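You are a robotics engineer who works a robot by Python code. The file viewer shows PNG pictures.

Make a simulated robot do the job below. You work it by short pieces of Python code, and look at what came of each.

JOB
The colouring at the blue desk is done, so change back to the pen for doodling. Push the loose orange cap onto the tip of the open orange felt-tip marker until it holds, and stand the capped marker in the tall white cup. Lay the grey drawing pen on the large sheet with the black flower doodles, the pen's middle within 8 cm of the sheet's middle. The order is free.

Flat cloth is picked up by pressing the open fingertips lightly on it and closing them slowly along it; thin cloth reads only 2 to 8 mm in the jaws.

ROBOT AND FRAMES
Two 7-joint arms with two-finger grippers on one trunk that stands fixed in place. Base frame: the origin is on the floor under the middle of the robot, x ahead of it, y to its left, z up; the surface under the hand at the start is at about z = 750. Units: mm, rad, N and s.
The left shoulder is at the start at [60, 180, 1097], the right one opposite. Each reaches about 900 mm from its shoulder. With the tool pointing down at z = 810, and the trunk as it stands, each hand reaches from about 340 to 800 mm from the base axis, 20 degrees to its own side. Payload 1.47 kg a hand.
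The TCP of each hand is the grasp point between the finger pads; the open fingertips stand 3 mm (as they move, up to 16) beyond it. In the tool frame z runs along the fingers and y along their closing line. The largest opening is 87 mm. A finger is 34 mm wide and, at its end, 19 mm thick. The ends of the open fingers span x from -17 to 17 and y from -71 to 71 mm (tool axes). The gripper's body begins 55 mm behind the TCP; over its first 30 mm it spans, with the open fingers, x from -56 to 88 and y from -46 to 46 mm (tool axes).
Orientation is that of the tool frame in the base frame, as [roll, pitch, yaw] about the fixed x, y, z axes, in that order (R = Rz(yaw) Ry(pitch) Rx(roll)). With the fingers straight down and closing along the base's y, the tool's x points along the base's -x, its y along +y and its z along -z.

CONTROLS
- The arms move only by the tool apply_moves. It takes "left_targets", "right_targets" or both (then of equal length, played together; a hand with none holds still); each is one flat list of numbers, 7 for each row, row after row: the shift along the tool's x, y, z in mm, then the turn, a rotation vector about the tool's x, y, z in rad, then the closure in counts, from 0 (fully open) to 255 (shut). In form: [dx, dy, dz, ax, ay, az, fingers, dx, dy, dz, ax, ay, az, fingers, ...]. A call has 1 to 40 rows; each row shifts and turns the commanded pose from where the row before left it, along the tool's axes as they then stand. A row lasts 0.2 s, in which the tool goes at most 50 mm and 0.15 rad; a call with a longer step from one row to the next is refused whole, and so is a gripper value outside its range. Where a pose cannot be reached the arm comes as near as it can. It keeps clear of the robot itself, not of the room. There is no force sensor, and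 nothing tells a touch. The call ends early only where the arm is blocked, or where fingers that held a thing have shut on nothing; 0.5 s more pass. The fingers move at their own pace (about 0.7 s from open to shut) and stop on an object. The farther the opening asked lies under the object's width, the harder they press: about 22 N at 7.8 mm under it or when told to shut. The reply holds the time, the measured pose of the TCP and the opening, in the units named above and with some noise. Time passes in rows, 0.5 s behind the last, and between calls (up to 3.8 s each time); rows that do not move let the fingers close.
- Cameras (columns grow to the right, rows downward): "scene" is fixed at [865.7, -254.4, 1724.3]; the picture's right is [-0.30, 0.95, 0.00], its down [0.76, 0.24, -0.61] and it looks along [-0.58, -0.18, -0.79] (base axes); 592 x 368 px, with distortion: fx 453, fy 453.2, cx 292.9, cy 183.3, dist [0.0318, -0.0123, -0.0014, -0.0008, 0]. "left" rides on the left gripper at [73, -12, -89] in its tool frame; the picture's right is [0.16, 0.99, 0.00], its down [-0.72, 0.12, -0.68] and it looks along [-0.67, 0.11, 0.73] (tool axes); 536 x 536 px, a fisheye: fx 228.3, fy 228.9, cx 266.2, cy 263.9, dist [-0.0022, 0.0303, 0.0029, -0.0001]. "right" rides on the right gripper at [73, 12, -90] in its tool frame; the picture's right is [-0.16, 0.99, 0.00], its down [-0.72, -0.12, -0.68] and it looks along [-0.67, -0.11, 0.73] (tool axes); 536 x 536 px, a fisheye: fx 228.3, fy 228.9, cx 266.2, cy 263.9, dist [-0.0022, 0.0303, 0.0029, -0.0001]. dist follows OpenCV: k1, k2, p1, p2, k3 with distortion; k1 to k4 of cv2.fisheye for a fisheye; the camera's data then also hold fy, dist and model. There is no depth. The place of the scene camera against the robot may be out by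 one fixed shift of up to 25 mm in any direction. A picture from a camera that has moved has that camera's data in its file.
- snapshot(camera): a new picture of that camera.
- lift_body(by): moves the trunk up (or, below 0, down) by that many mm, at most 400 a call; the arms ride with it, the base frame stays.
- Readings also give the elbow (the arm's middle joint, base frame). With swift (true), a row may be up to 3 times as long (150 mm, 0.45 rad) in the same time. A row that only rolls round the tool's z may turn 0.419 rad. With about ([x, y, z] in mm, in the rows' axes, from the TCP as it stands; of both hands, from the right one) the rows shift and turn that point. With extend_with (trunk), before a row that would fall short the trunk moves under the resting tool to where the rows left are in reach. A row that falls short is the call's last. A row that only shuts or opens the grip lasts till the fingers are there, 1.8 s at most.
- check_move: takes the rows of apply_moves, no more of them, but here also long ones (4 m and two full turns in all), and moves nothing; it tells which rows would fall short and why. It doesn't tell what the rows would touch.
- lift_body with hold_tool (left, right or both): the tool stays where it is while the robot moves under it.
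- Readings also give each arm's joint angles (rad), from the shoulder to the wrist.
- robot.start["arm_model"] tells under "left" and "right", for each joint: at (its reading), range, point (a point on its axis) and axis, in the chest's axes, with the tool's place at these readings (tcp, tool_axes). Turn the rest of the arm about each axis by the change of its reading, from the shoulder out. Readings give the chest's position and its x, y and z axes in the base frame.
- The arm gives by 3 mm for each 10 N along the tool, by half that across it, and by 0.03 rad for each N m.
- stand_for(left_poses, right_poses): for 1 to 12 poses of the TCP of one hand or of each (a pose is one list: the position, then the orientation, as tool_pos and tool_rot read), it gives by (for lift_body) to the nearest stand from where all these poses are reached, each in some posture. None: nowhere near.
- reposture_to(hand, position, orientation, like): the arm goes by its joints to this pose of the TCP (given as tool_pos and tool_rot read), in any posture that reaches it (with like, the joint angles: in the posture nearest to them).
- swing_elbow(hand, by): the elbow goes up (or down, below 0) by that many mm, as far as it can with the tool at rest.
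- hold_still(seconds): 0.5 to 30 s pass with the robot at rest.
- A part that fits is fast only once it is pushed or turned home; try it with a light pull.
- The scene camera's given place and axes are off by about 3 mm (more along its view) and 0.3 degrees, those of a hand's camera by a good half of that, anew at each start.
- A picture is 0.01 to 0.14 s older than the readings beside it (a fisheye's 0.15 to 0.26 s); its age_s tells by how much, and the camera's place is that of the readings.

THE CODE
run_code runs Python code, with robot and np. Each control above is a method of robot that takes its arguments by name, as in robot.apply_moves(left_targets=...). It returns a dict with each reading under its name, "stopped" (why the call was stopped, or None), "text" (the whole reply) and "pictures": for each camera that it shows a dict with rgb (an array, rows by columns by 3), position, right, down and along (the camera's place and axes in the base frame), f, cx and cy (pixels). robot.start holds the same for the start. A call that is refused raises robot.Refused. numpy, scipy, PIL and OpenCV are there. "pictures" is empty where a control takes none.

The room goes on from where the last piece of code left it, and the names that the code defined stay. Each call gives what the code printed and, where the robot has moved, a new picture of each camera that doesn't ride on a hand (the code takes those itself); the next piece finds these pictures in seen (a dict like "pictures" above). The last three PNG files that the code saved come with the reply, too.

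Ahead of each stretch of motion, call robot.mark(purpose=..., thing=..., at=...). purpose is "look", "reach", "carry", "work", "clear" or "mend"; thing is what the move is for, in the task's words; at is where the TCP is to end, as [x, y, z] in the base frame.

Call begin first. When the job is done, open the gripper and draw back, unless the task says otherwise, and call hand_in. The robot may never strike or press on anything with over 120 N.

Request:
begin()

```text
The code runs in /workdir/runs/start0.
clock: 0.0
left_tool_pos: [534.8, -44.8, 1142.0]
left_tool_rot: [3.141, 0.001, 3.141]
left_finger_gap: 86.6
left_joint angles: [-0.553, 0.627, -0.003, 1.442, -0.307, 1.276, 0.67]
left_elbow: [267.4, 154.3, 1398.3]
right_tool_pos: [329.5, -498.8, 1104.8]
right_tool_rot: [3.141, -0.001, -3.14]
right_finger_gap: 86.8
right_joint angles: [0.597, -0.037, -0.108, 1.922, -0.311, 1.045, -0.578]
right_elbow: [77.4, -321.7, 1432.8]
trunk travel left (down, up): [-97.0, 133.0]
chest position: [30.4, 0.7, 1098.0]
chest axes: [[1.0, 0.0, 0.0], [0.0, 1.0, 0.0], [0.0, 0.0, 1.0]]
at 0 s; pictures: scene
```

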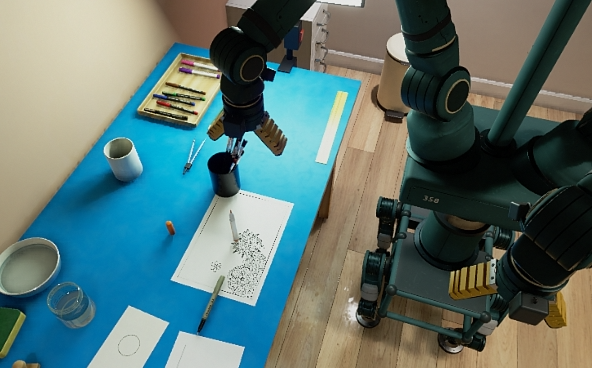

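```python
from PIL import Image
import cv2, os
print(robot.start.keys())
print(robot.start['arm_model'])
def save(p,name,scale=1,crop=None):
    im=Image.fromarray(p['rgb'])
    if crop: im=im.crop(crop)
    im=im.resize((int(im.width*scale),int(im.height*scale)),Image.LANCZOS); im.save(name)
S=robot.snapshot(camera='scene'); L=robot.snapshot(camera='left'); R=robot.snapshot(camera='right')
s0=S['pictures']['scene']; l0=L['pictures']['left']; r0=R['pictures']['right']
for p in (s0,l0,r0): print({k:v for k,v in p.items() if k!='rgb'})
print(L['text'])
save(s0,'s.png',3);save(l0,'l.png',2);save(r0,'r.png',2)
```

```text
dict_keys(['stopped', 'text', 'clock', 'left_tool_pos', 'left_tool_rot', 'left_finger_gap', 'left_joint angles', 'left_elbow', 'right_tool_pos', 'right_tool_rot', 'right_finger_gap', 'right_joint angles', 'right_elbow', 'trunk travel left (down, up)', 'chest position', 'chest axes', 'pictures', 'arm_model'])
{'left': {'at': [-0.55362, 0.62622, -0.00401, 1.44112, -0.30788, 1.27636, 0.67038], 'range': [[-2.25147, 2.25147], [-1.46608, 2.05949], [-2.56563, 2.56563], [0.03491, 2.56563], [-2.86234, 2.86234], [-2.00713, 2.00713], [-3.00197, 3.00197]], 'point': [[30.0, 122.9, -155.6], [30.0, 179.7, 0.0], [84.4, 178.4, 94.7], [237.4, 153.0, 300.3], [333.2, 91.6, 303.3], [504.6, -44.3, 237.0], [504.6, -44.3, 167.0]], 'axis': [[0.0, 0.3429, 0.9394], [0.5258, 0.799, -0.2917], [-0.4985, 0.0117, -0.8668], [0.5231, 0.8014, -0.29], [-0.7499, 0.5945, 0.2902], [0.6212, 0.7836, 0.0], [0.0, 0.0, 1.0]], 'slides': [False, False, False, False, False, False, False], 'tcp': [504.6, -44.3, 44.6], 'tool_axes': [[-1.0, -0.0001, 0.0], [-0.0001, 1.0, 0.0], [0.0, 0.0, -1.0]]}, 'right': {'at': [0.59725, -0.03665, -0.10891, 1.92161, -0.31084, 1.04528, -0.57823], 'range': [[-2.25147, 2.25147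], [-1.46608, 2.05949], [-2.56563, 2.56563], [0.03491, 2.56563], [-2.86234, 2.86234], [-2.00713, 2.00713], [-3.00197, 3.00197]], 'point': [[30.0, -122.9, -155.6], [30.0, -179.7, 0.0], [26.7, -215.0, 103.3], [47.5, -320.7, 337.2], [134.1, -390.9, 314.2], [299.6, -498.9, 199.5], [299.6, -498.9, 129.5]], 'axis': [[0.0, 0.3429, -0.9394], [0.5623, 0.7768, 0.2836], [-0.0304, -0.3233, 0.9458], [0.6489, 0.7134, 0.2647], [0.7244, -0.4727, -0.5018], [0.5465, 0.8374, 0.0001], [0.0, 0.0001, -1.0]], 'slides': [False, False, False, False, False, False, False], 'tcp': [299.6, -498.9, 7.1], 'tool_axes': [[-1.0, 0.0, 0.0], [0.0, 1.0, 0.0001], [0.0, 0.0001, -1.0]]}}
{'position': array([ 865.7, -254.4, 1724.3]), 'right': array([-0.3011,  0.9536,  0.    ]), 'down': array([ 0.7572,  0.2391, -0.6078]), 'along': array([-0.5796, -0.183 , -0.7941]), 'f': 453.0, 'cx': 292.9, 'cy': 183.3, 'fy': 453.2, 'dist': array([ 0.0318, -0.0123, -0.0014, -0.0008,  0.    ]), 'model': 'radial', 'age_s': 0.076}
{'position': array([ 461.1,  -56.4, 1231.7]), 'right': array([-1.593e-01,  9.872e-01, -3.000e-04]), 'down': array([0.7237, 0.117 , 0.6801]), 'along': array([ 0.6715,  0.1081, -0.7331]), 'f': 228.3, 'cx': 266.2, 'cy': 263.9, 'fy': 228.9, 'dist': array([-0.0022,  0.0303,  0.0029, -0.0001]), 'model': 'fisheye', 'age_s': 0.184}
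{'position': array([ 255.8, -486.9, 1194.4]), 'right': array([1.566e-01, 9.876e-01, 4.000e-04]), 'down': array([ 0.7258, -0.1152,  0.6782]), 'along': array([ 0.6699, -0.1059, -0.7349]), 'f': 228.3, 'cx': 266.2, 'cy': 263.9, 'fy': 228.9, 'dist': array([-0.0022,  0.0303,  0.0029, -0.0001]), 'model': 'fisheye', 'age_s': 0.234}
taken
at 0 s; pictures: s.png, l.png, r.png
```

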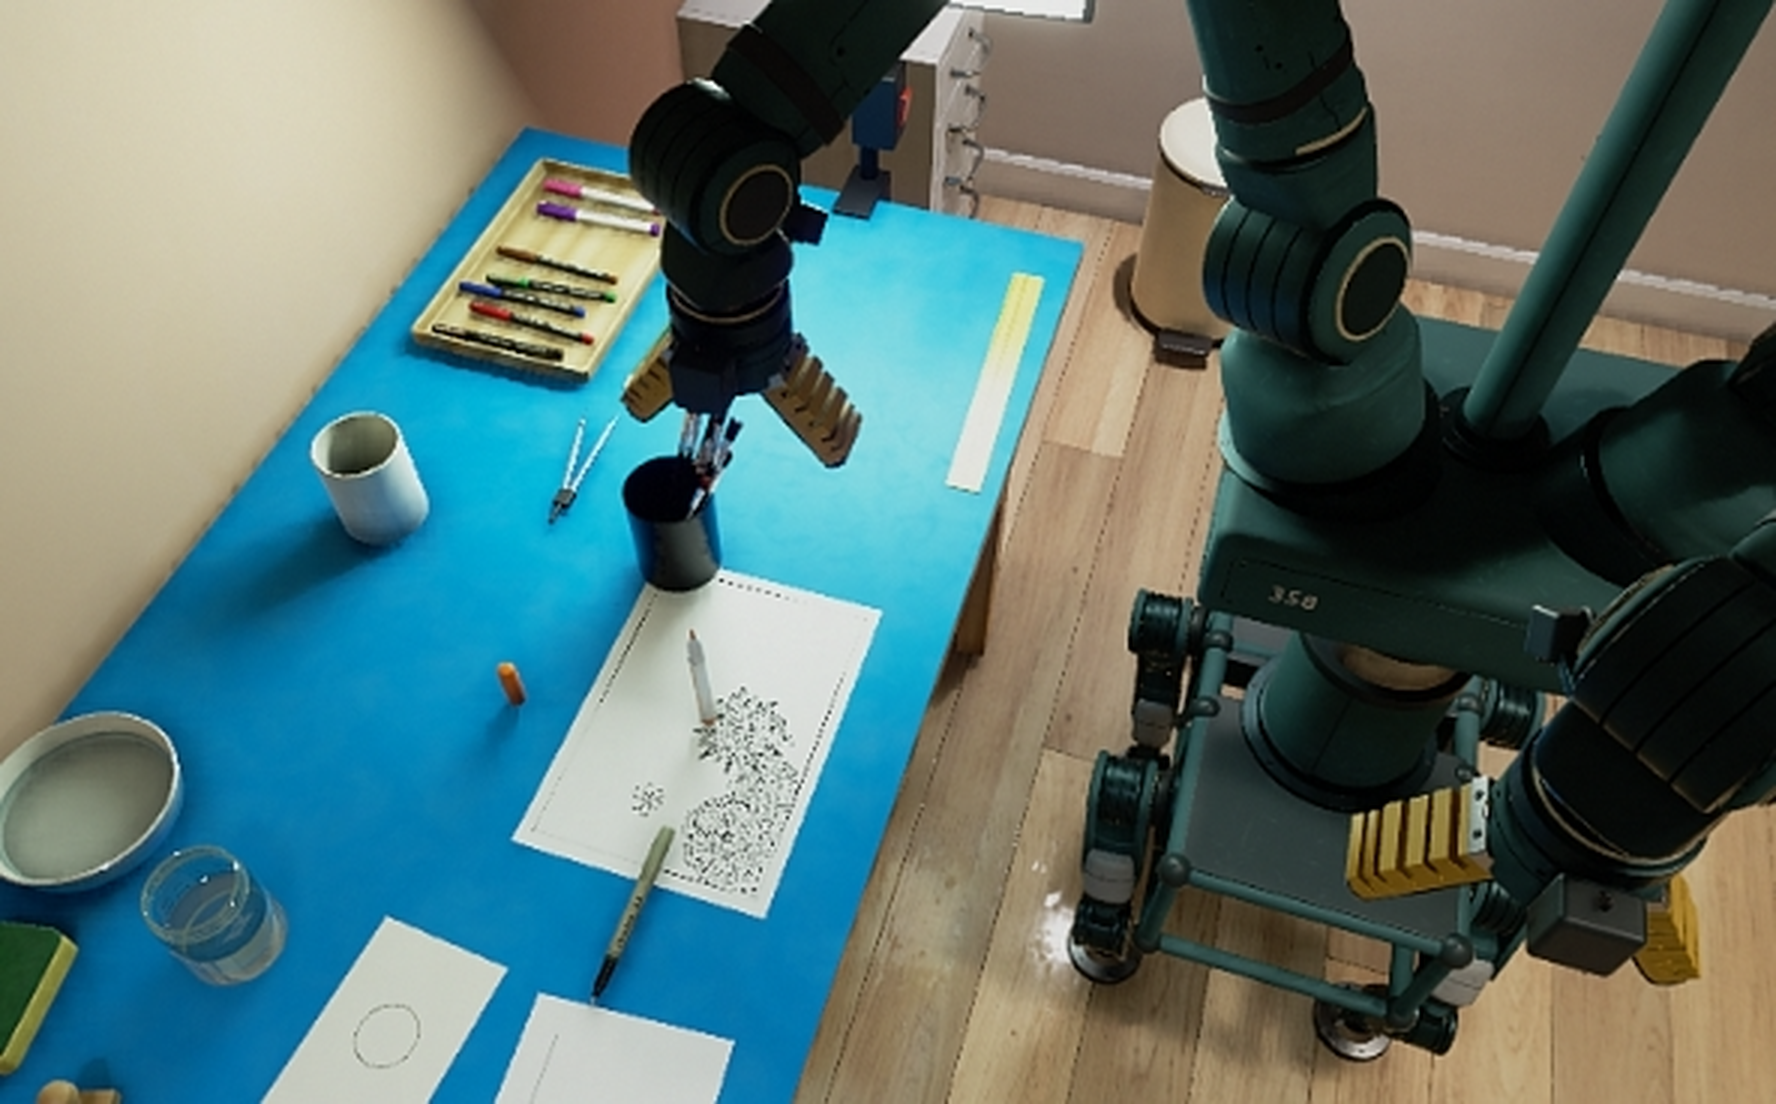

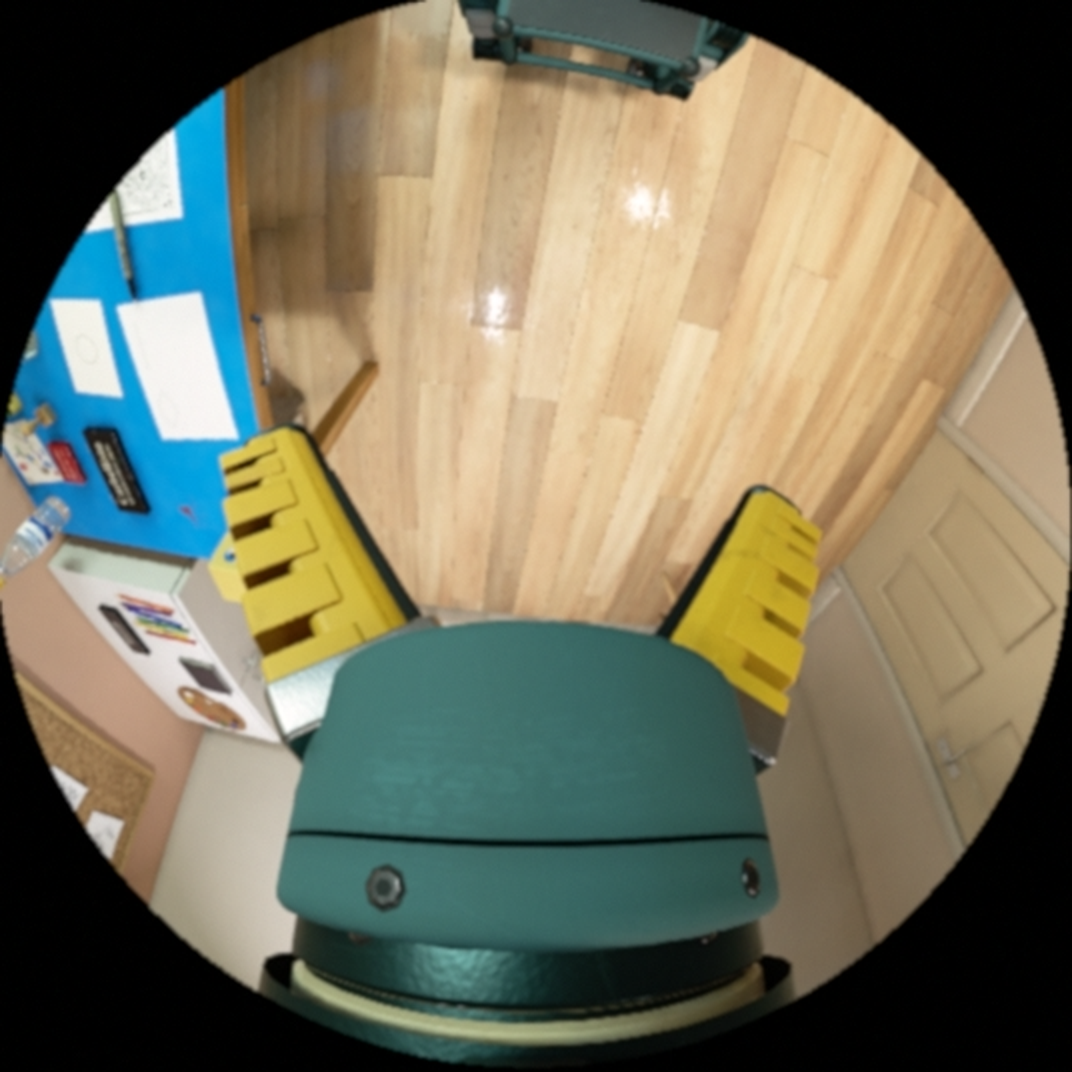

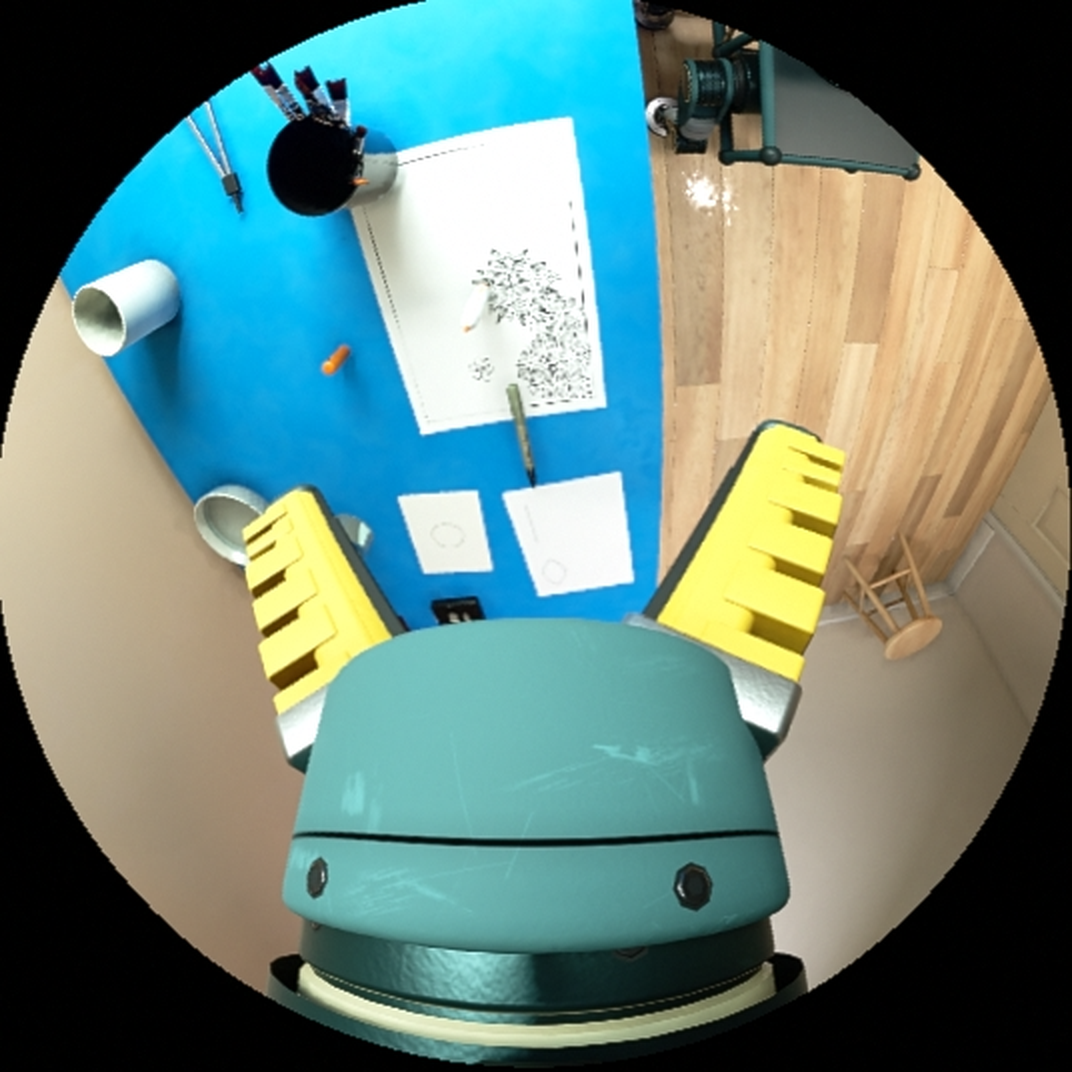

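```python
from scipy.spatial.transform import Rotation as Rot
def Kof(p): return np.array([[p['f'],0,p['cx']],[0,p['fy'],p['cy']],[0,0,1.]])
def ray(p,u,v):
    pt=np.array([[[u,v]]],float)
    if p['model']=='fisheye':
        xd=(u-p['cx'])/p['f']; yd=(v-p['cy'])/p['fy']; td=np.hypot(xd,yd); t=td; k=p['dist']
        for i in range(30):
            f=t*(1+k[0]*t**2+k[1]*t**4+k[2]*t**6+k[3]*t**8)-td
            df=1+3*k[0]*t**2+5*k[1]*t**4+7*k[2]*t**6+9*k[3]*t**8
            t-=f/df
        c=np.array([np.sin(t)*xd/max(td,1e-9),np.sin(t)*yd/max(td,1e-9),np.cos(t)])
    else:
        x,y=cv2.undistortPoints(pt,Kof(p),np.array(p['dist']))[0,0]; c=np.array([x,y,1.])
    d=c[0]*p['right']+c[1]*p['down']+c[2]*p['along']
    return np.array(p['position'],float), d/np.linalg.norm(d)
def proj(p,X):
    d=np.array(X,float)-p['position']; c=np.array([d@p['right'],d@p['down'],d@p['along']])
    if p['model']=='fisheye':
        r=np.hypot(c[0],c[1]); t=np.arctan2(r,c[2]); k=p['dist']
        td=t*(1+k[0]*t**2+k[1]*t**4+k[2]*t**6+k[3]*t**8)
        return np.array([p['cx']+p['f']*td*c[0]/r,p['cy']+p['fy']*td*c[1]/r])
    return cv2.projectPoints(c.reshape(1,1,3),np.zeros(3),np.zeros(3),Kof(p),np.array(p['dist']))[0].ravel()
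def onz(p,u,v,z):
    o,d=ray(p,u,v); return o+d*(z-o[2])/d[2]
def tri(*obs):
    A=np.zeros((3,3));b=np.zeros(3);rs=[]
    for p,u,v in obs:
        o,d=ray(p,u,v); M=np.eye(3)-np.outer(d,d); A+=M;b+=M@o; rs.append((o,M))
    X=np.linalg.solve(A,b)
    return X.round(1),[round(float(np.linalg.norm(M@(X-o))),1) for o,M in rs]
def crop(p,name,box,scale=8,grid=10):
    x0,y0,x1,y1=box
    im=cv2.resize(np.ascontiguousarray(p['rgb'][y0:y1,x0:x1]),None,fx=scale,fy=scale,interpolation=cv2.INTER_CUBIC)
    if grid:
        for x in range((x0//grid+1)*grid,x1,grid):
            X=int((x-x0+.5)*scale); cv2.line(im,(X,0),(X,8),(255,0,0),1); cv2.putText(im,str(x),(X-12,20),0,.4,(255,0,0),1)
        for y in range((y0//grid+1)*grid,y1,grid):
            Y=int((y-y0+.5)*scale); cv2.line(im,(0,Y),(8,Y),(255,0,0),1); cv2.putText(im,str(y),(10,Y+4),0,.4,(255,0,0),1)
    if name: Image.fromarray(im).save(name)
    return im
np.set_printoptions(suppress=True,precision=3)
crop(s0,'a.png',(150,180,280,345),7)
crop(r0,'b.png',(150,115,290,255),8)
```

```text
at 0 s; pictures: a.png, b.png
```

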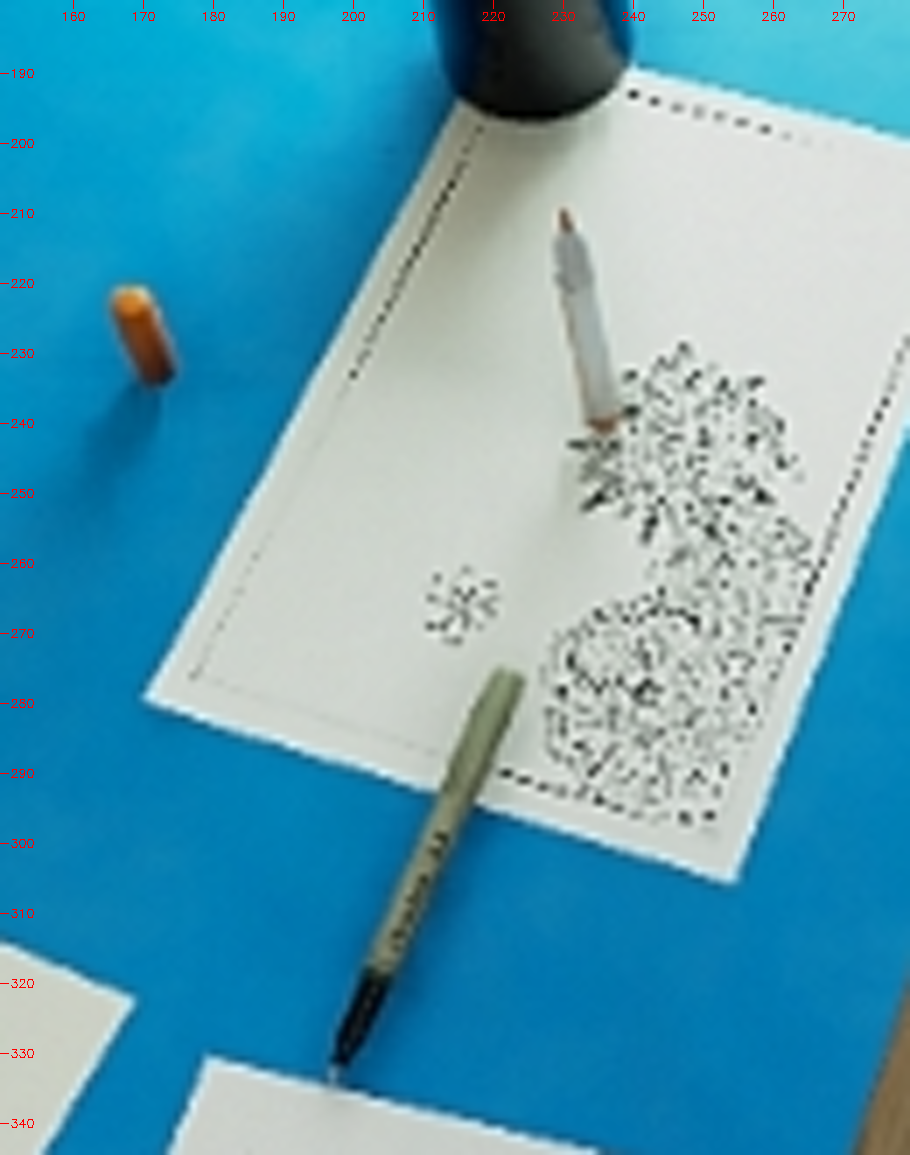

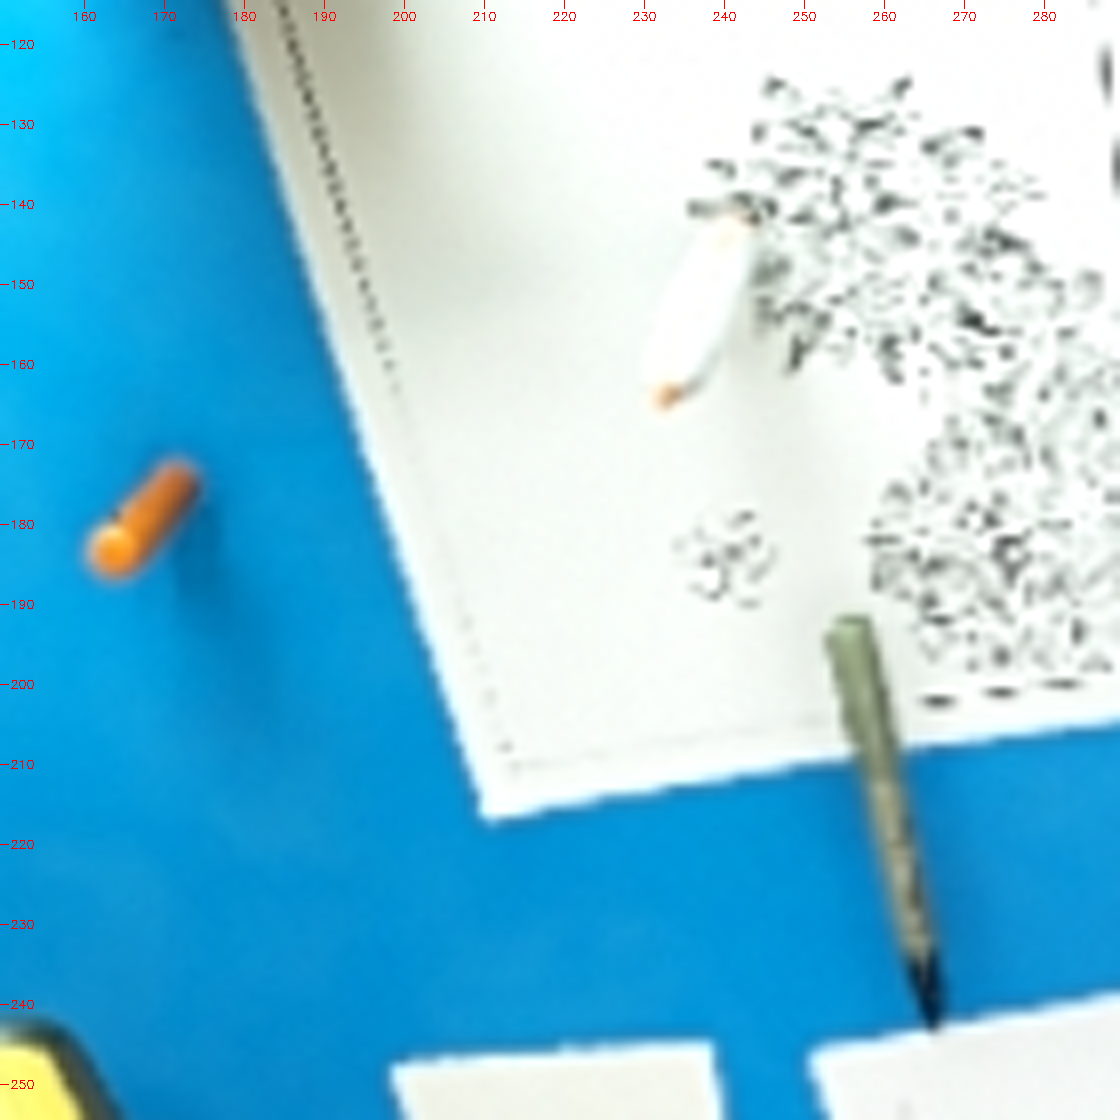

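```python
pts={'sheetA':((170,279.5),(210,217.3)),'sheetB':((254.8,305.8),(303.2,203.3)),'sheetC':((293.7,203.2),(285.3,58.2)),
'sm1':((168.8,322.2),(238.6,244.8)),'sm2':((128.6,305),(198.2,247.6)),'sh2a':((179,330.3),(250.4,245.8)),'sh2b':((244.6,346.6),(310,236)),
'tip':((230,209.5),(232.5,164.5)),'mbase':((235.5,240),(241,143.5)),'captop':((168.2,222.3),(163.6,183.3)),'capbase':((172,233.3),(171.7,174.7)),
'penend':((222,276),(255.5,192)),'pentip':((197,334),(266.5,244))}
for k,(a,b) in pts.items():
    print(k,tri((s0,*a),(r0,*b)),onz(s0,*a,750).round(1),onz(r0,*b,750).round(1))
crop(s0,'a.png',(90,125,160,195),12)
crop(r0,'b.png',(25,115,105,195),11)
crop(l0,'c.png',(10,55,130,230),6)
```

```text
sheetA (array([ 505. , -665.7,  738. ]), [5.2, 5.2]) [ 508.9 -666.3  750. ] [ 497.2 -655.6  750. ]
sheetB (array([ 504.1, -450. ,  740.9]), [8.5, 8.5]) [ 509.8 -456.2  750. ] [ 496.1 -443.   750. ]
sheetC (array([ 202.6, -452.1,  737.1]), [9.3, 9.3]) [ 216.5 -457.2  750. ] [ 199.5 -445.1  750. ]
sm1 (array([ 597.7, -618.9,  738.6]), [7.2, 7.2]) [ 600.8 -622.3  750. ] [ 586.8 -608.4  750. ]
sm2 (array([ 589. , -726.7,  736.4]), [5.1, 5.1]) [ 592.  -725.8  750. ] [ 577.6 -714.   750. ]
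sh2a (array([ 606.7, -589.9,  737.5]), [7.2, 7.2]) [ 610.4 -593.1  750. ] [ 594.6 -580.1  750. ]
sh2b (array([ 596.1, -438.8,  742. ]), [8.3, 8.3]) [ 600.5 -445.2  750. ] [ 587.1 -432.   750. ]
tip (array([ 353.4, -559.4,  864.9]), [7.1, 7.1]) [ 285.2 -608.6  750. ] [ 385.1 -575.2  750. ]
mbase (array([ 352.4, -560.5,  726.8]), [7.7, 7.7]) [ 365.4 -561.   750. ] [ 345.7 -549.6  750. ]
captop (array([ 383.1, -724.7,  776.1]), [4.4, 4.4]) [ 368.5 -742.7  750. ] [ 390.7 -734.2  750. ]
capbase (array([ 383.9, -725.7,  725. ]), [4.5, 4.5]) [ 394.9 -718.8  750. ] [ 376.7 -708.2  750. ]
penend (array([ 460.3, -549.6,  741.4]), [7.7, 7.7]) [ 464.8 -554.8  750. ] [ 454.1 -541.   750. ]
pentip (array([ 603.5, -547.6,  742.8]), [7.0, 7.0]) [ 606.1 -552.6  750. ] [ 595.4 -539.8  750. ]
at 0 s; pictures: a.png, b.png, c.png
```

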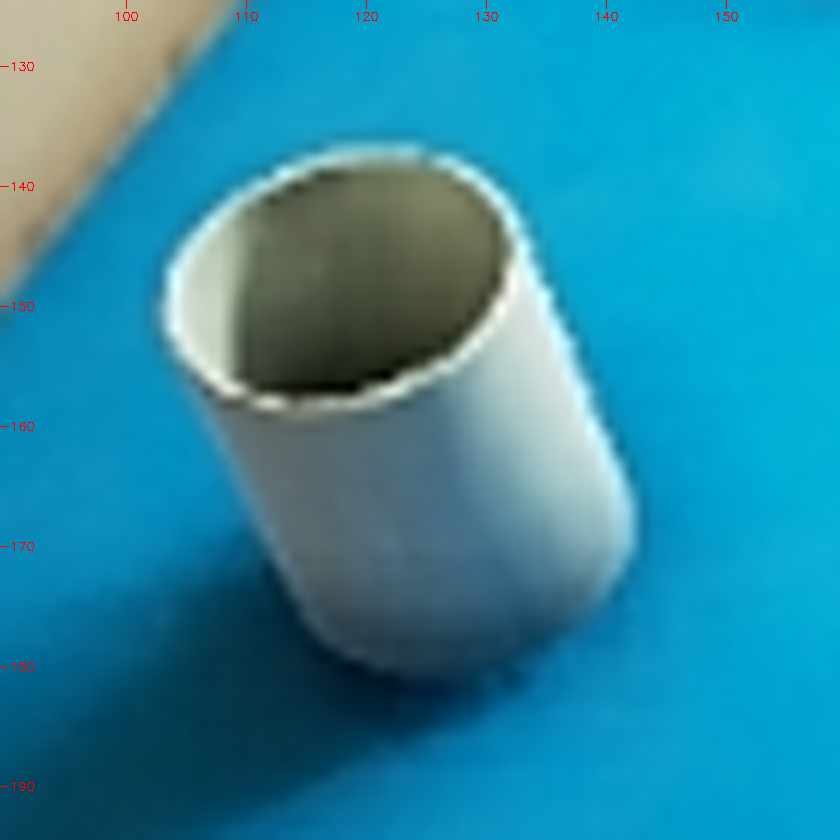

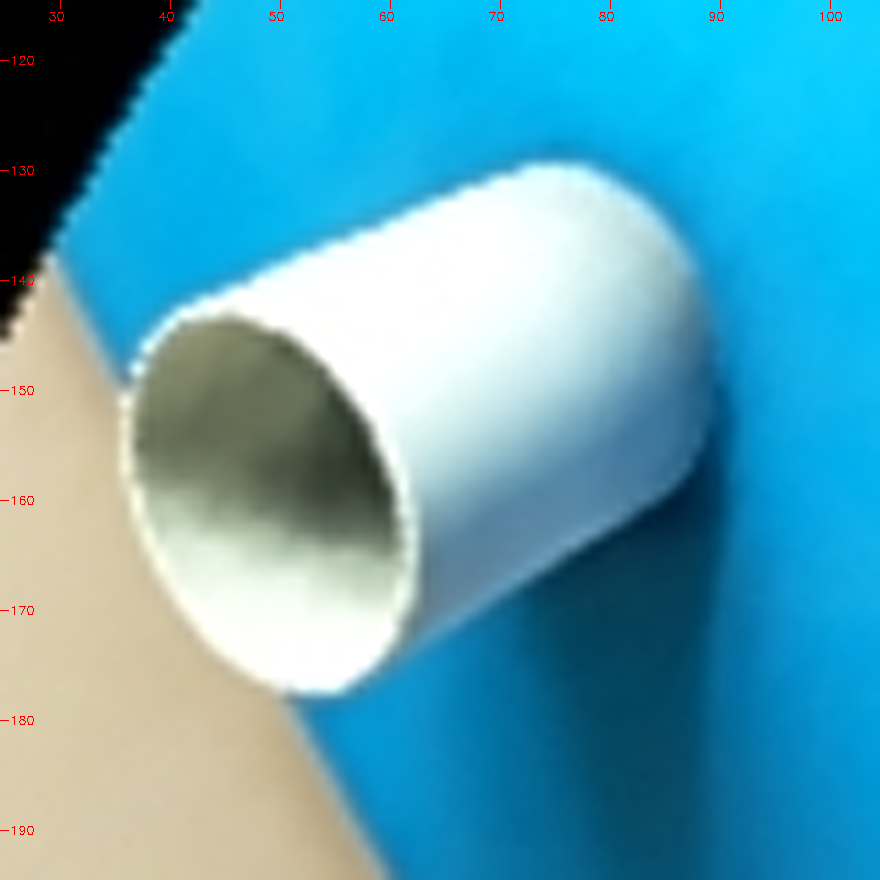

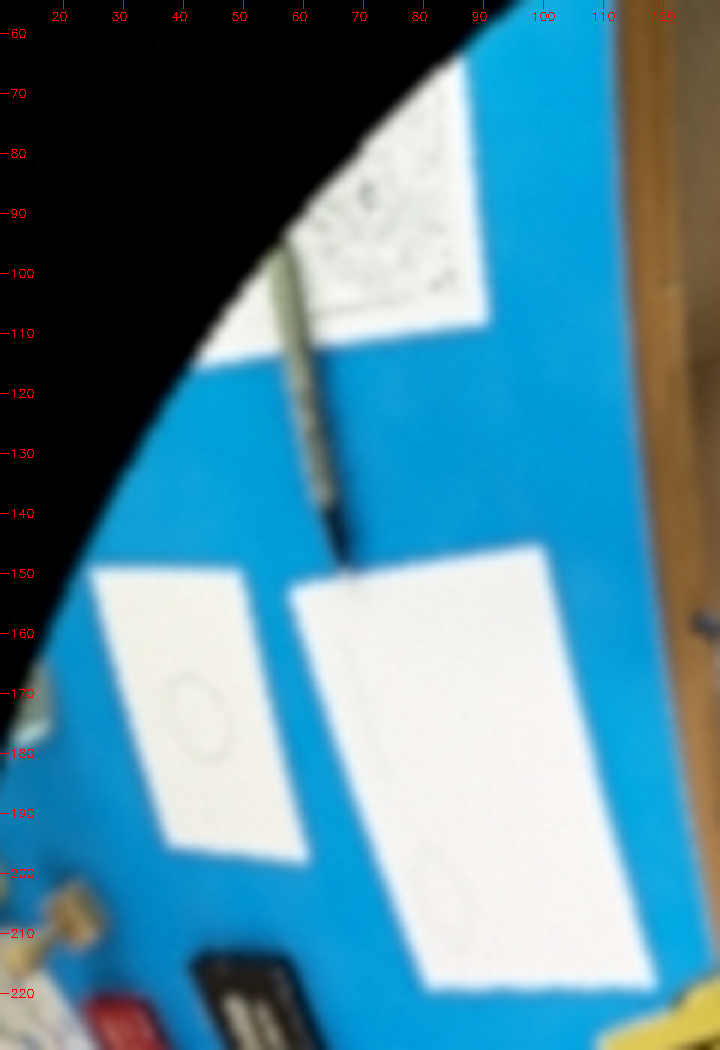

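```python
lp={'sheetB':(91.3,108.5),'sm1':(50,149.2),'sm2':(24,149),'sh2a':(57.3,152.5),'sh2b':(100.3,145)}
for k,c in lp.items():
    print(k,tri((l0,*c),(r0,*pts[k][1])),onz(l0,*c,750).round(1))
from scipy.optimize import least_squares
flat=['sheetA','sheetB','sheetC','sm1','sm2','sh2a','sh2b']
for zt in (745,750,755):
    def f(x):
        s=dict(s0); s['position']=s0['position']+x
        return np.concatenate([(onz(s,*pts[k][0],zt)-onz(r0,*pts[k][1],zt))[:2] for k in flat])
    res=least_squares(f,np.zeros(3)); print(zt,res.x,np.abs(res.fun).max())
    if zt==750: soff=res.x
def sfix(p):
    s=dict(p); s['position']=p['position']+soff; return s
s1=sfix(s0)
pts['cuptop']=((117.9,147.5),(49.2,160))
for k,(a,b) in pts.items():
    print(k,tri((s1,*a),(r0,*b)))
```

```text
sheetB (array([ 499.1, -443.6,  748.2]), [2.1, 2.1]) [ 500.7 -443.6  750. ]
sm1 (array([ 589.7, -609.6,  747.7]), [1.0, 1.0]) [ 589.9 -608.   750. ]
sm2 (array([ 579.4, -715.1,  750.6]), [1.9, 1.9]) [ 581.1 -718.4  750. ]
sh2a (array([ 598.8, -581.7,  748.5]), [2.6, 2.6]) [ 600.7 -582.8  750. ]
sh2b (array([ 588.8, -432. ,  748.5]), [0.6, 0.6]) [ 588.9 -431.3  750. ]
745 [-5.72  17.016 11.261] 2.716934059418463
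750 [-12.443  14.24    5.24 ] 2.6867056675823733
755 [-19.165  11.464  -0.781] 2.656477411493995
sheetA (array([ 495.5, -653.8,  752.8]), [0.7, 0.7])
sheetB (array([ 495.7, -443. ,  750.6]), [0.0, 0.0])
sheetC (array([ 199.1, -444.7,  747.6]), [0.2, 0.2])
sm1 (array([ 587. , -609.2,  750.1]), [0.8, 0.8])
sm2 (array([ 578. , -714.3,  749.5]), [0.0, 0.0])
sh2a (array([ 596.1, -580.8,  748.3]), [0.4, 0.4])
sh2b (array([ 586.8, -432. ,  750.4]), [0.0, 0.0])
tip (array([ 347.2, -549.1,  880.2]), [0.2, 0.2])
mbase (array([ 347. , -550.5,  743.6]), [0.1, 0.1])
captop (array([ 376.7, -708.4,  795.9]), [0.3, 0.3])
capbase (array([ 377.8, -709.7,  745.8]), [0.6, 0.6])
penend (array([ 452.1, -540.6,  754.7]), [0.1, 0.1])
pentip (array([ 593.1, -539.3,  753. ]), [0.2, 0.2])
cuptop (array([ 235.9, -910.1,  847.8]), [0.9, 0.9])
at 0 s; pictures: none, as the robot has not moved
```

```python
def pose(r,h='right'): return np.array(r[h+'_tool_pos'],float), Rot.from_euler('xyz',r[h+'_tool_rot']).as_matrix()
P0,R0=pose(R)
def ontoolx(p,PR,u,v,x):
    o,d=ray(p,u,v); o=PR[1].T@(o-PR[0]); d=PR[1].T@d
    return (o+d*(x-o[0])/d[0]).round(1)
for uv in [(381,216),(329,311),(422,224),(401,329),(150,246),(197,315),(122,262),(138,347)]:
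    print(uv,ontoolx(r0,(P0,R0),*uv,17))
# cup rim
for uv in [(36.3,153),(44,142.5),(62,164),(53,177),(57,151),(42,171)]: print(onz(r0,*uv,848).round(1))
print('blackcup',tri((s1,222,163),(r0,157,84)))
print('brush',tri((s1,246,141),(r0,168,40)))
def Rdown(yaw=0,lean=0,leandir=None):
    # fingers down; yaw deg; lean: fingers point toward leandir (deg) by lean deg
    Rb=Rot.from_euler('z',yaw,degrees=True).as_matrix()@np.diag([-1.,1,-1])
    if lean:
        a=np.radians(yaw if leandir is None else leandir); d=np.array([np.cos(a),np.sin(a),0])
        Rb=Rot.from_rotvec(np.cross([0,0,-1.],d)*np.radians(lean)).as_matrix()@Rb
    return Rb
def rows_from(poses,P,Rm):
    out=[]
    for (p,r,g) in poses:
        out+=list(Rm.T@(np.array(p)-P))+list(Rot.from_matrix(Rm.T@r).as_rotvec())+[g]
        P,Rm=np.array(p,float),r
    return [float(x) for x in out]
for yaw,cy,ln in ((0,0,18),(0,-40,18),(-60,-76,18),(-60,-76,12),(-60,-76,8)):
    W=[((377,-709,900),Rdown(yaw),0),((377,-709,790),Rdown(yaw),0),((377,-709,950),Rdown(yaw),0),((347,-549,950),Rdown(yaw),0),((347,-549,875),Rdown(yaw),0),((347,-549,1000),Rdown(yaw),0),((232,-880,1000),Rdown(cy,ln,-76),0),((232,-892,880),Rdown(cy,ln,-76),0)]
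    print(yaw,cy,ln,robot.check_move(right_targets=rows_from(W,P0,R0))['text'])
crop(s0,'a.png',(190,90,300,205),8)
crop(s0,'b.png',(435,235,585,340),7)
```

```text
Traceback (most recent call last):
  File "code5", line 3, in <module>
    P0,R0=pose(R)
          ~~~~^^^
  File "code5", line 2, in pose
    def pose(r,h='right'): return np.array(r[h+'_tool_pos'],float), Rot.from_euler('xyz',r[h+'_tool_rot']).as_matrix()
                                           ~^^^^^^^^^^^^^^^
KeyError: 'right_tool_pos'
at 0 s; pictures: none, as the robot has not moved
```

```python
print(R.keys())
P0,R0=pose(robot.start)
def ontoolx(p,PR,u,v,x):
    o,d=ray(p,u,v); o=PR[1].T@(o-PR[0]); d=PR[1].T@d
    return (o+d*(x-o[0])/d[0]).round(1)
for uv in [(381,216),(329,311),(422,224),(401,329),(150,246),(197,315),(122,262),(138,347)]:
    print(uv,ontoolx(r0,(P0,R0),*uv,17))
for uv in [(36.3,153),(44,142.5),(62,164),(53,177),(57,151),(42,171)]: print(onz(r0,*uv,848).round(1))
print('blackcup',tri((s1,222,163),(r0,157,84)))
print('brush',tri((s1,246,141),(r0,168,40)))
def Rdown(yaw=0,lean=0,leandir=None):
    Rb=Rot.from_euler('z',yaw,degrees=True).as_matrix()@np.diag([-1.,1,-1])
    if lean:
        a=np.radians(yaw if leandir is None else leandir); d=np.array([np.cos(a),np.sin(a),0])
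        Rb=Rot.from_rotvec(np.cross([0,0,-1.],d)*np.radians(lean)).as_matrix()@Rb
    return Rb
def rows_from(poses,P,Rm):
    out=[]
    for (p,r,g) in poses:
        out+=list(Rm.T@(np.array(p)-P))+list(Rot.from_matrix(Rm.T@r).as_rotvec())+[g]
        P,Rm=np.array(p,float),r
    return [float(x) for x in out]
for yaw,cy,ln in ((0,0,18),(0,-40,18),(-60,-76,18),(-60,-76,12),(-60,-76,8)):
    W=[((377,-709,900),Rdown(yaw),0),((377,-709,790),Rdown(yaw),0),((377,-709,950),Rdown(yaw),0),((347,-549,950),Rdown(yaw),0),((347,-549,875),Rdown(yaw),0),((347,-549,1000),Rdown(yaw),0),((232,-880,1000),Rdown(cy,ln,-76),0),((232,-892,880),Rdown(cy,ln,-76),0)]
    print(yaw,cy,ln,robot.check_move(right_targets=rows_from(W,P0,R0))['text'])
crop(s0,'a.png',(190,90,300,205),8)
crop(s0,'b.png',(435,235,585,340),7)
```

```text
dict_keys(['stopped', 'text', 'taken', 'pictures'])
(381, 216) [17.  57.3 -3.8]
(329, 311) [ 17.   21.9 -51.2]
(422, 224) [ 17.   75.3 -12.9]
(401, 329) [ 17.   41.8 -61.2]
(150, 246) [ 17.  -58.7  -3. ]
(197, 315) [ 17.  -20.2 -48.2]
(122, 262) [ 17.  -73.3 -12.9]
(138, 347) [ 17.  -40.3 -60.7]
[ 210.2 -934.9  848. ]
[ 201.9 -899.1  848. ]
[ 256.2 -879.7  848. ]
[ 270.  -923.1  848. ]
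[ 229.5 -876.   848. ]
[ 247.5 -946.   848. ]
blackcup (array([ 205. , -633.2,  852.1]), [0.8, 0.8])
brush (array([ 169.6, -578.1,  915.4]), [2.3, 2.3])
0 0 18 every row is in reach
0 -40 18 every row is in reach
-60 -76 18 every row is in reach
-60 -76 12 every row is in reach
-60 -76 8 right hand would fall short: row 8 (row 8: the arm is stretched; short by 10.0 mm and 0.0 rad; no clear posture reaches the last pose from here; it does with the tool turned by [-0.279, -0.436, 0.052] rad about the base axes; with extend_with the robot looks for a place from which the rows are in reach)
at 0 s; pictures: scene, a.png, b.png
```

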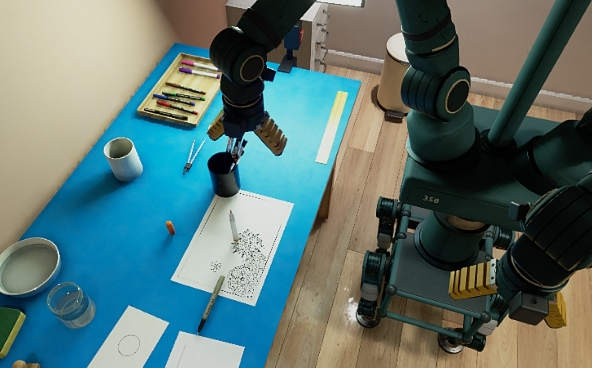

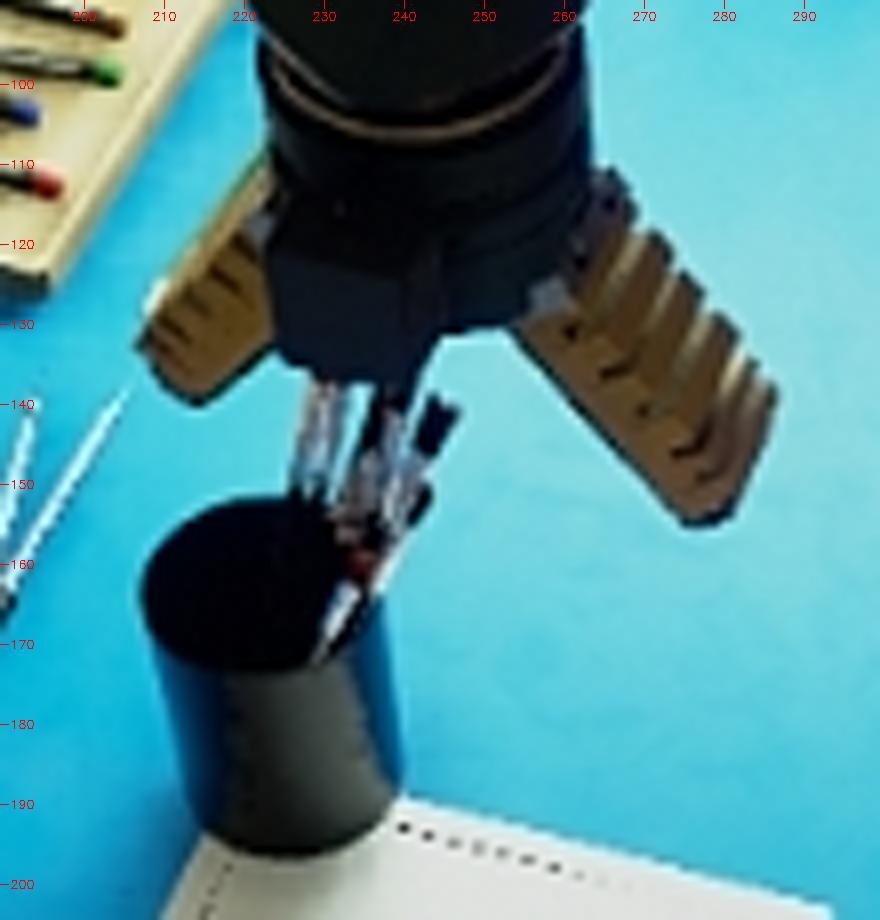

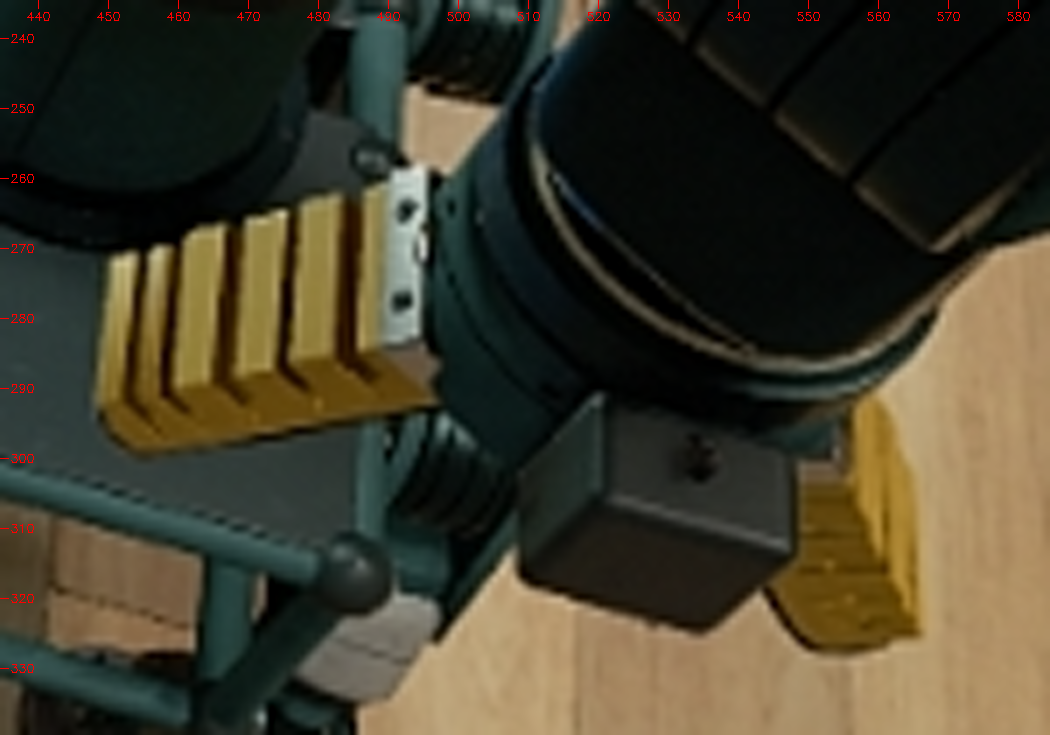

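```python
from scipy.interpolate import PchipInterpolator
from scipy.spatial.transform import Slerp
cmd={'P':P0.copy(),'R':Rdown(0),'g':0}
def plan(W,v=40,w=0.11,ease=True,n=None):
    Ps=[cmd['P']]+[np.array(x[0],float) for x in W]; Rs=[cmd['R']]+[x[1] for x in W]; gs=[cmd['g']]+[x[2] for x in W]
    seg=[max(np.linalg.norm(Ps[i+1]-Ps[i])/v,Rot.from_matrix(Rs[i].T@Rs[i+1]).magnitude()/w,1e-3) for i in range(len(W))]
    t=np.concatenate([[0],np.cumsum(seg)])
    if n is None: n=int(np.ceil(t[-1]*(1.3 if ease else 1)))+(1 if ease else 0)
    u=np.arange(1,n+1)/n
    if ease: u=0.4*u+0.6*(3*u**2-2*u**3)
    tt=np.clip(u*t[-1],0,t[-1])
    PP=PchipInterpolator(t,np.array(Ps))(tt); RR=Slerp(t,Rot.from_matrix(np.array(Rs)))(tt).as_matrix(); G=np.interp(tt,t,gs)
    return [(PP[i],RR[i],int(round(G[i]))) for i in range(n)]
log=[]
def run(poses):
    r=robot.apply_moves(right_targets=rows_from(poses,cmd['P'],cmd['R']))
    cmd['P'],cmd['R'],cmd['g']=np.array(poses[-1][0],float),poses[-1][1],poses[-1][2]
    P,Rm=pose(r); log.append(r)
    print('stopped',r['stopped'],'t',r['clock'],'cmd',cmd['P'],'meas',P,'rot err',Rot.from_matrix(Rm@cmd['R'].T).as_rotvec(),'gap',r['right_finger_gap'],'q',r['right_joint angles'],'chest',r['chest position'])
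    return r
def snap(c='right'):
    p=robot.snapshot(camera=c)['pictures'][c]
    return sfix(p) if c=='scene' else p
robot.mark(purpose='reach',thing='orange cap',at=[377,-709,850])
r=run(plan([((372,-690,940),Rdown(0),110),((377,-709,850),Rdown(0),150)]))
r1=snap(); PR1=pose(r)
save(r1,'r.png',2)
```

```text
stopped None t 3.1 cmd [ 377. -709.  850.] meas [ 376.2 -709.8  850.1] rot err [0.003 0.    0.004] gap 38.2 q [0.927, 0.787, -0.168, 1.208, -0.077, 0.853, -0.988] chest [30.4, 0.7, 1098.0]
at 3 s; pictures: scene, r.png
```

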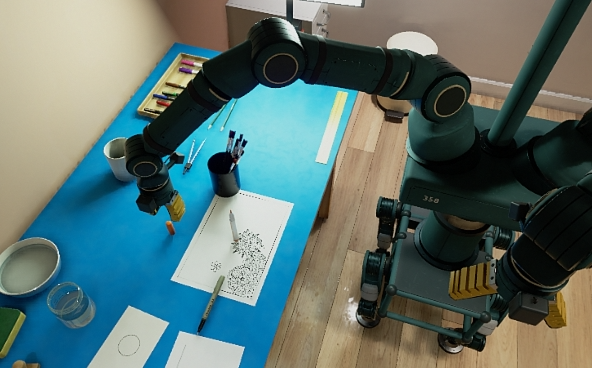

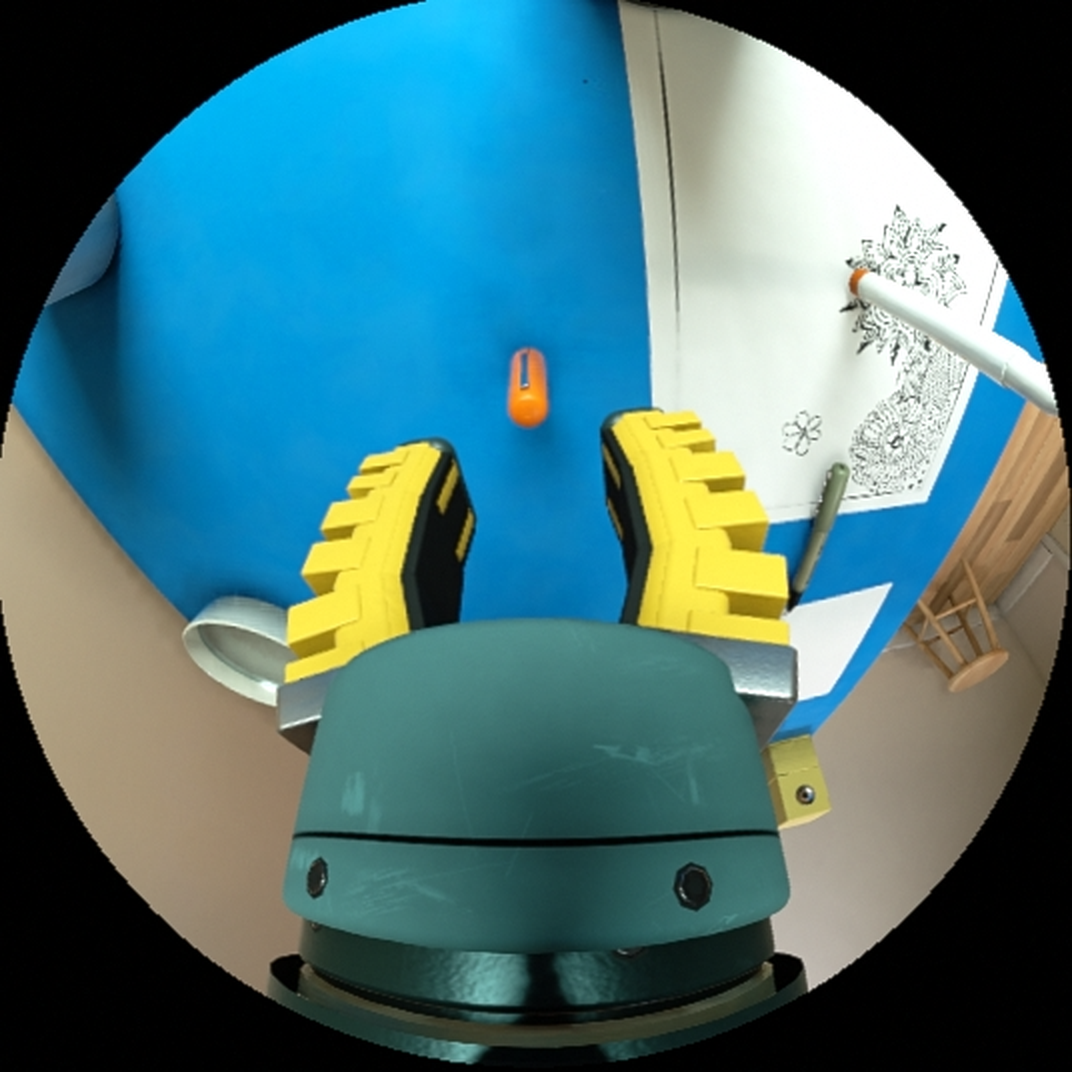

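```python
def avgsnap(c='right',n=4):
    ps=[snap(c) for i in range(n)]
    p=dict(ps[0]); p['rgb']=np.mean([q['rgb'] for q in ps],0).round().astype(np.uint8)
    for k in ('position','right','down','along'): p[k]=np.mean([q[k] for q in ps],0)
    if c!='scene': print('cam pos',[q['position'] for q in ps],[q['along'] for q in ps])
    return p
r1=avgsnap()
crop(r1,'a.png',(190,160,350,325),7)
crop(r1,'b.png',(410,120,536,225),8)
s2=avgsnap('scene')
crop(s2,'c.png',(125,170,255,255),9)
```

```text
cam pos [array([ 303.6, -696.7,  939.9]), array([ 303.6, -696.7,  939.9]), array([ 303.6, -696.7,  939.9]), array([ 303.6, -696.7,  939.9])] [array([ 0.673, -0.105, -0.732]), array([ 0.673, -0.105, -0.732]), array([ 0.673, -0.105, -0.732]), array([ 0.673, -0.105, -0.732])]
at 3 s; pictures: a.png, b.png, c.png
```

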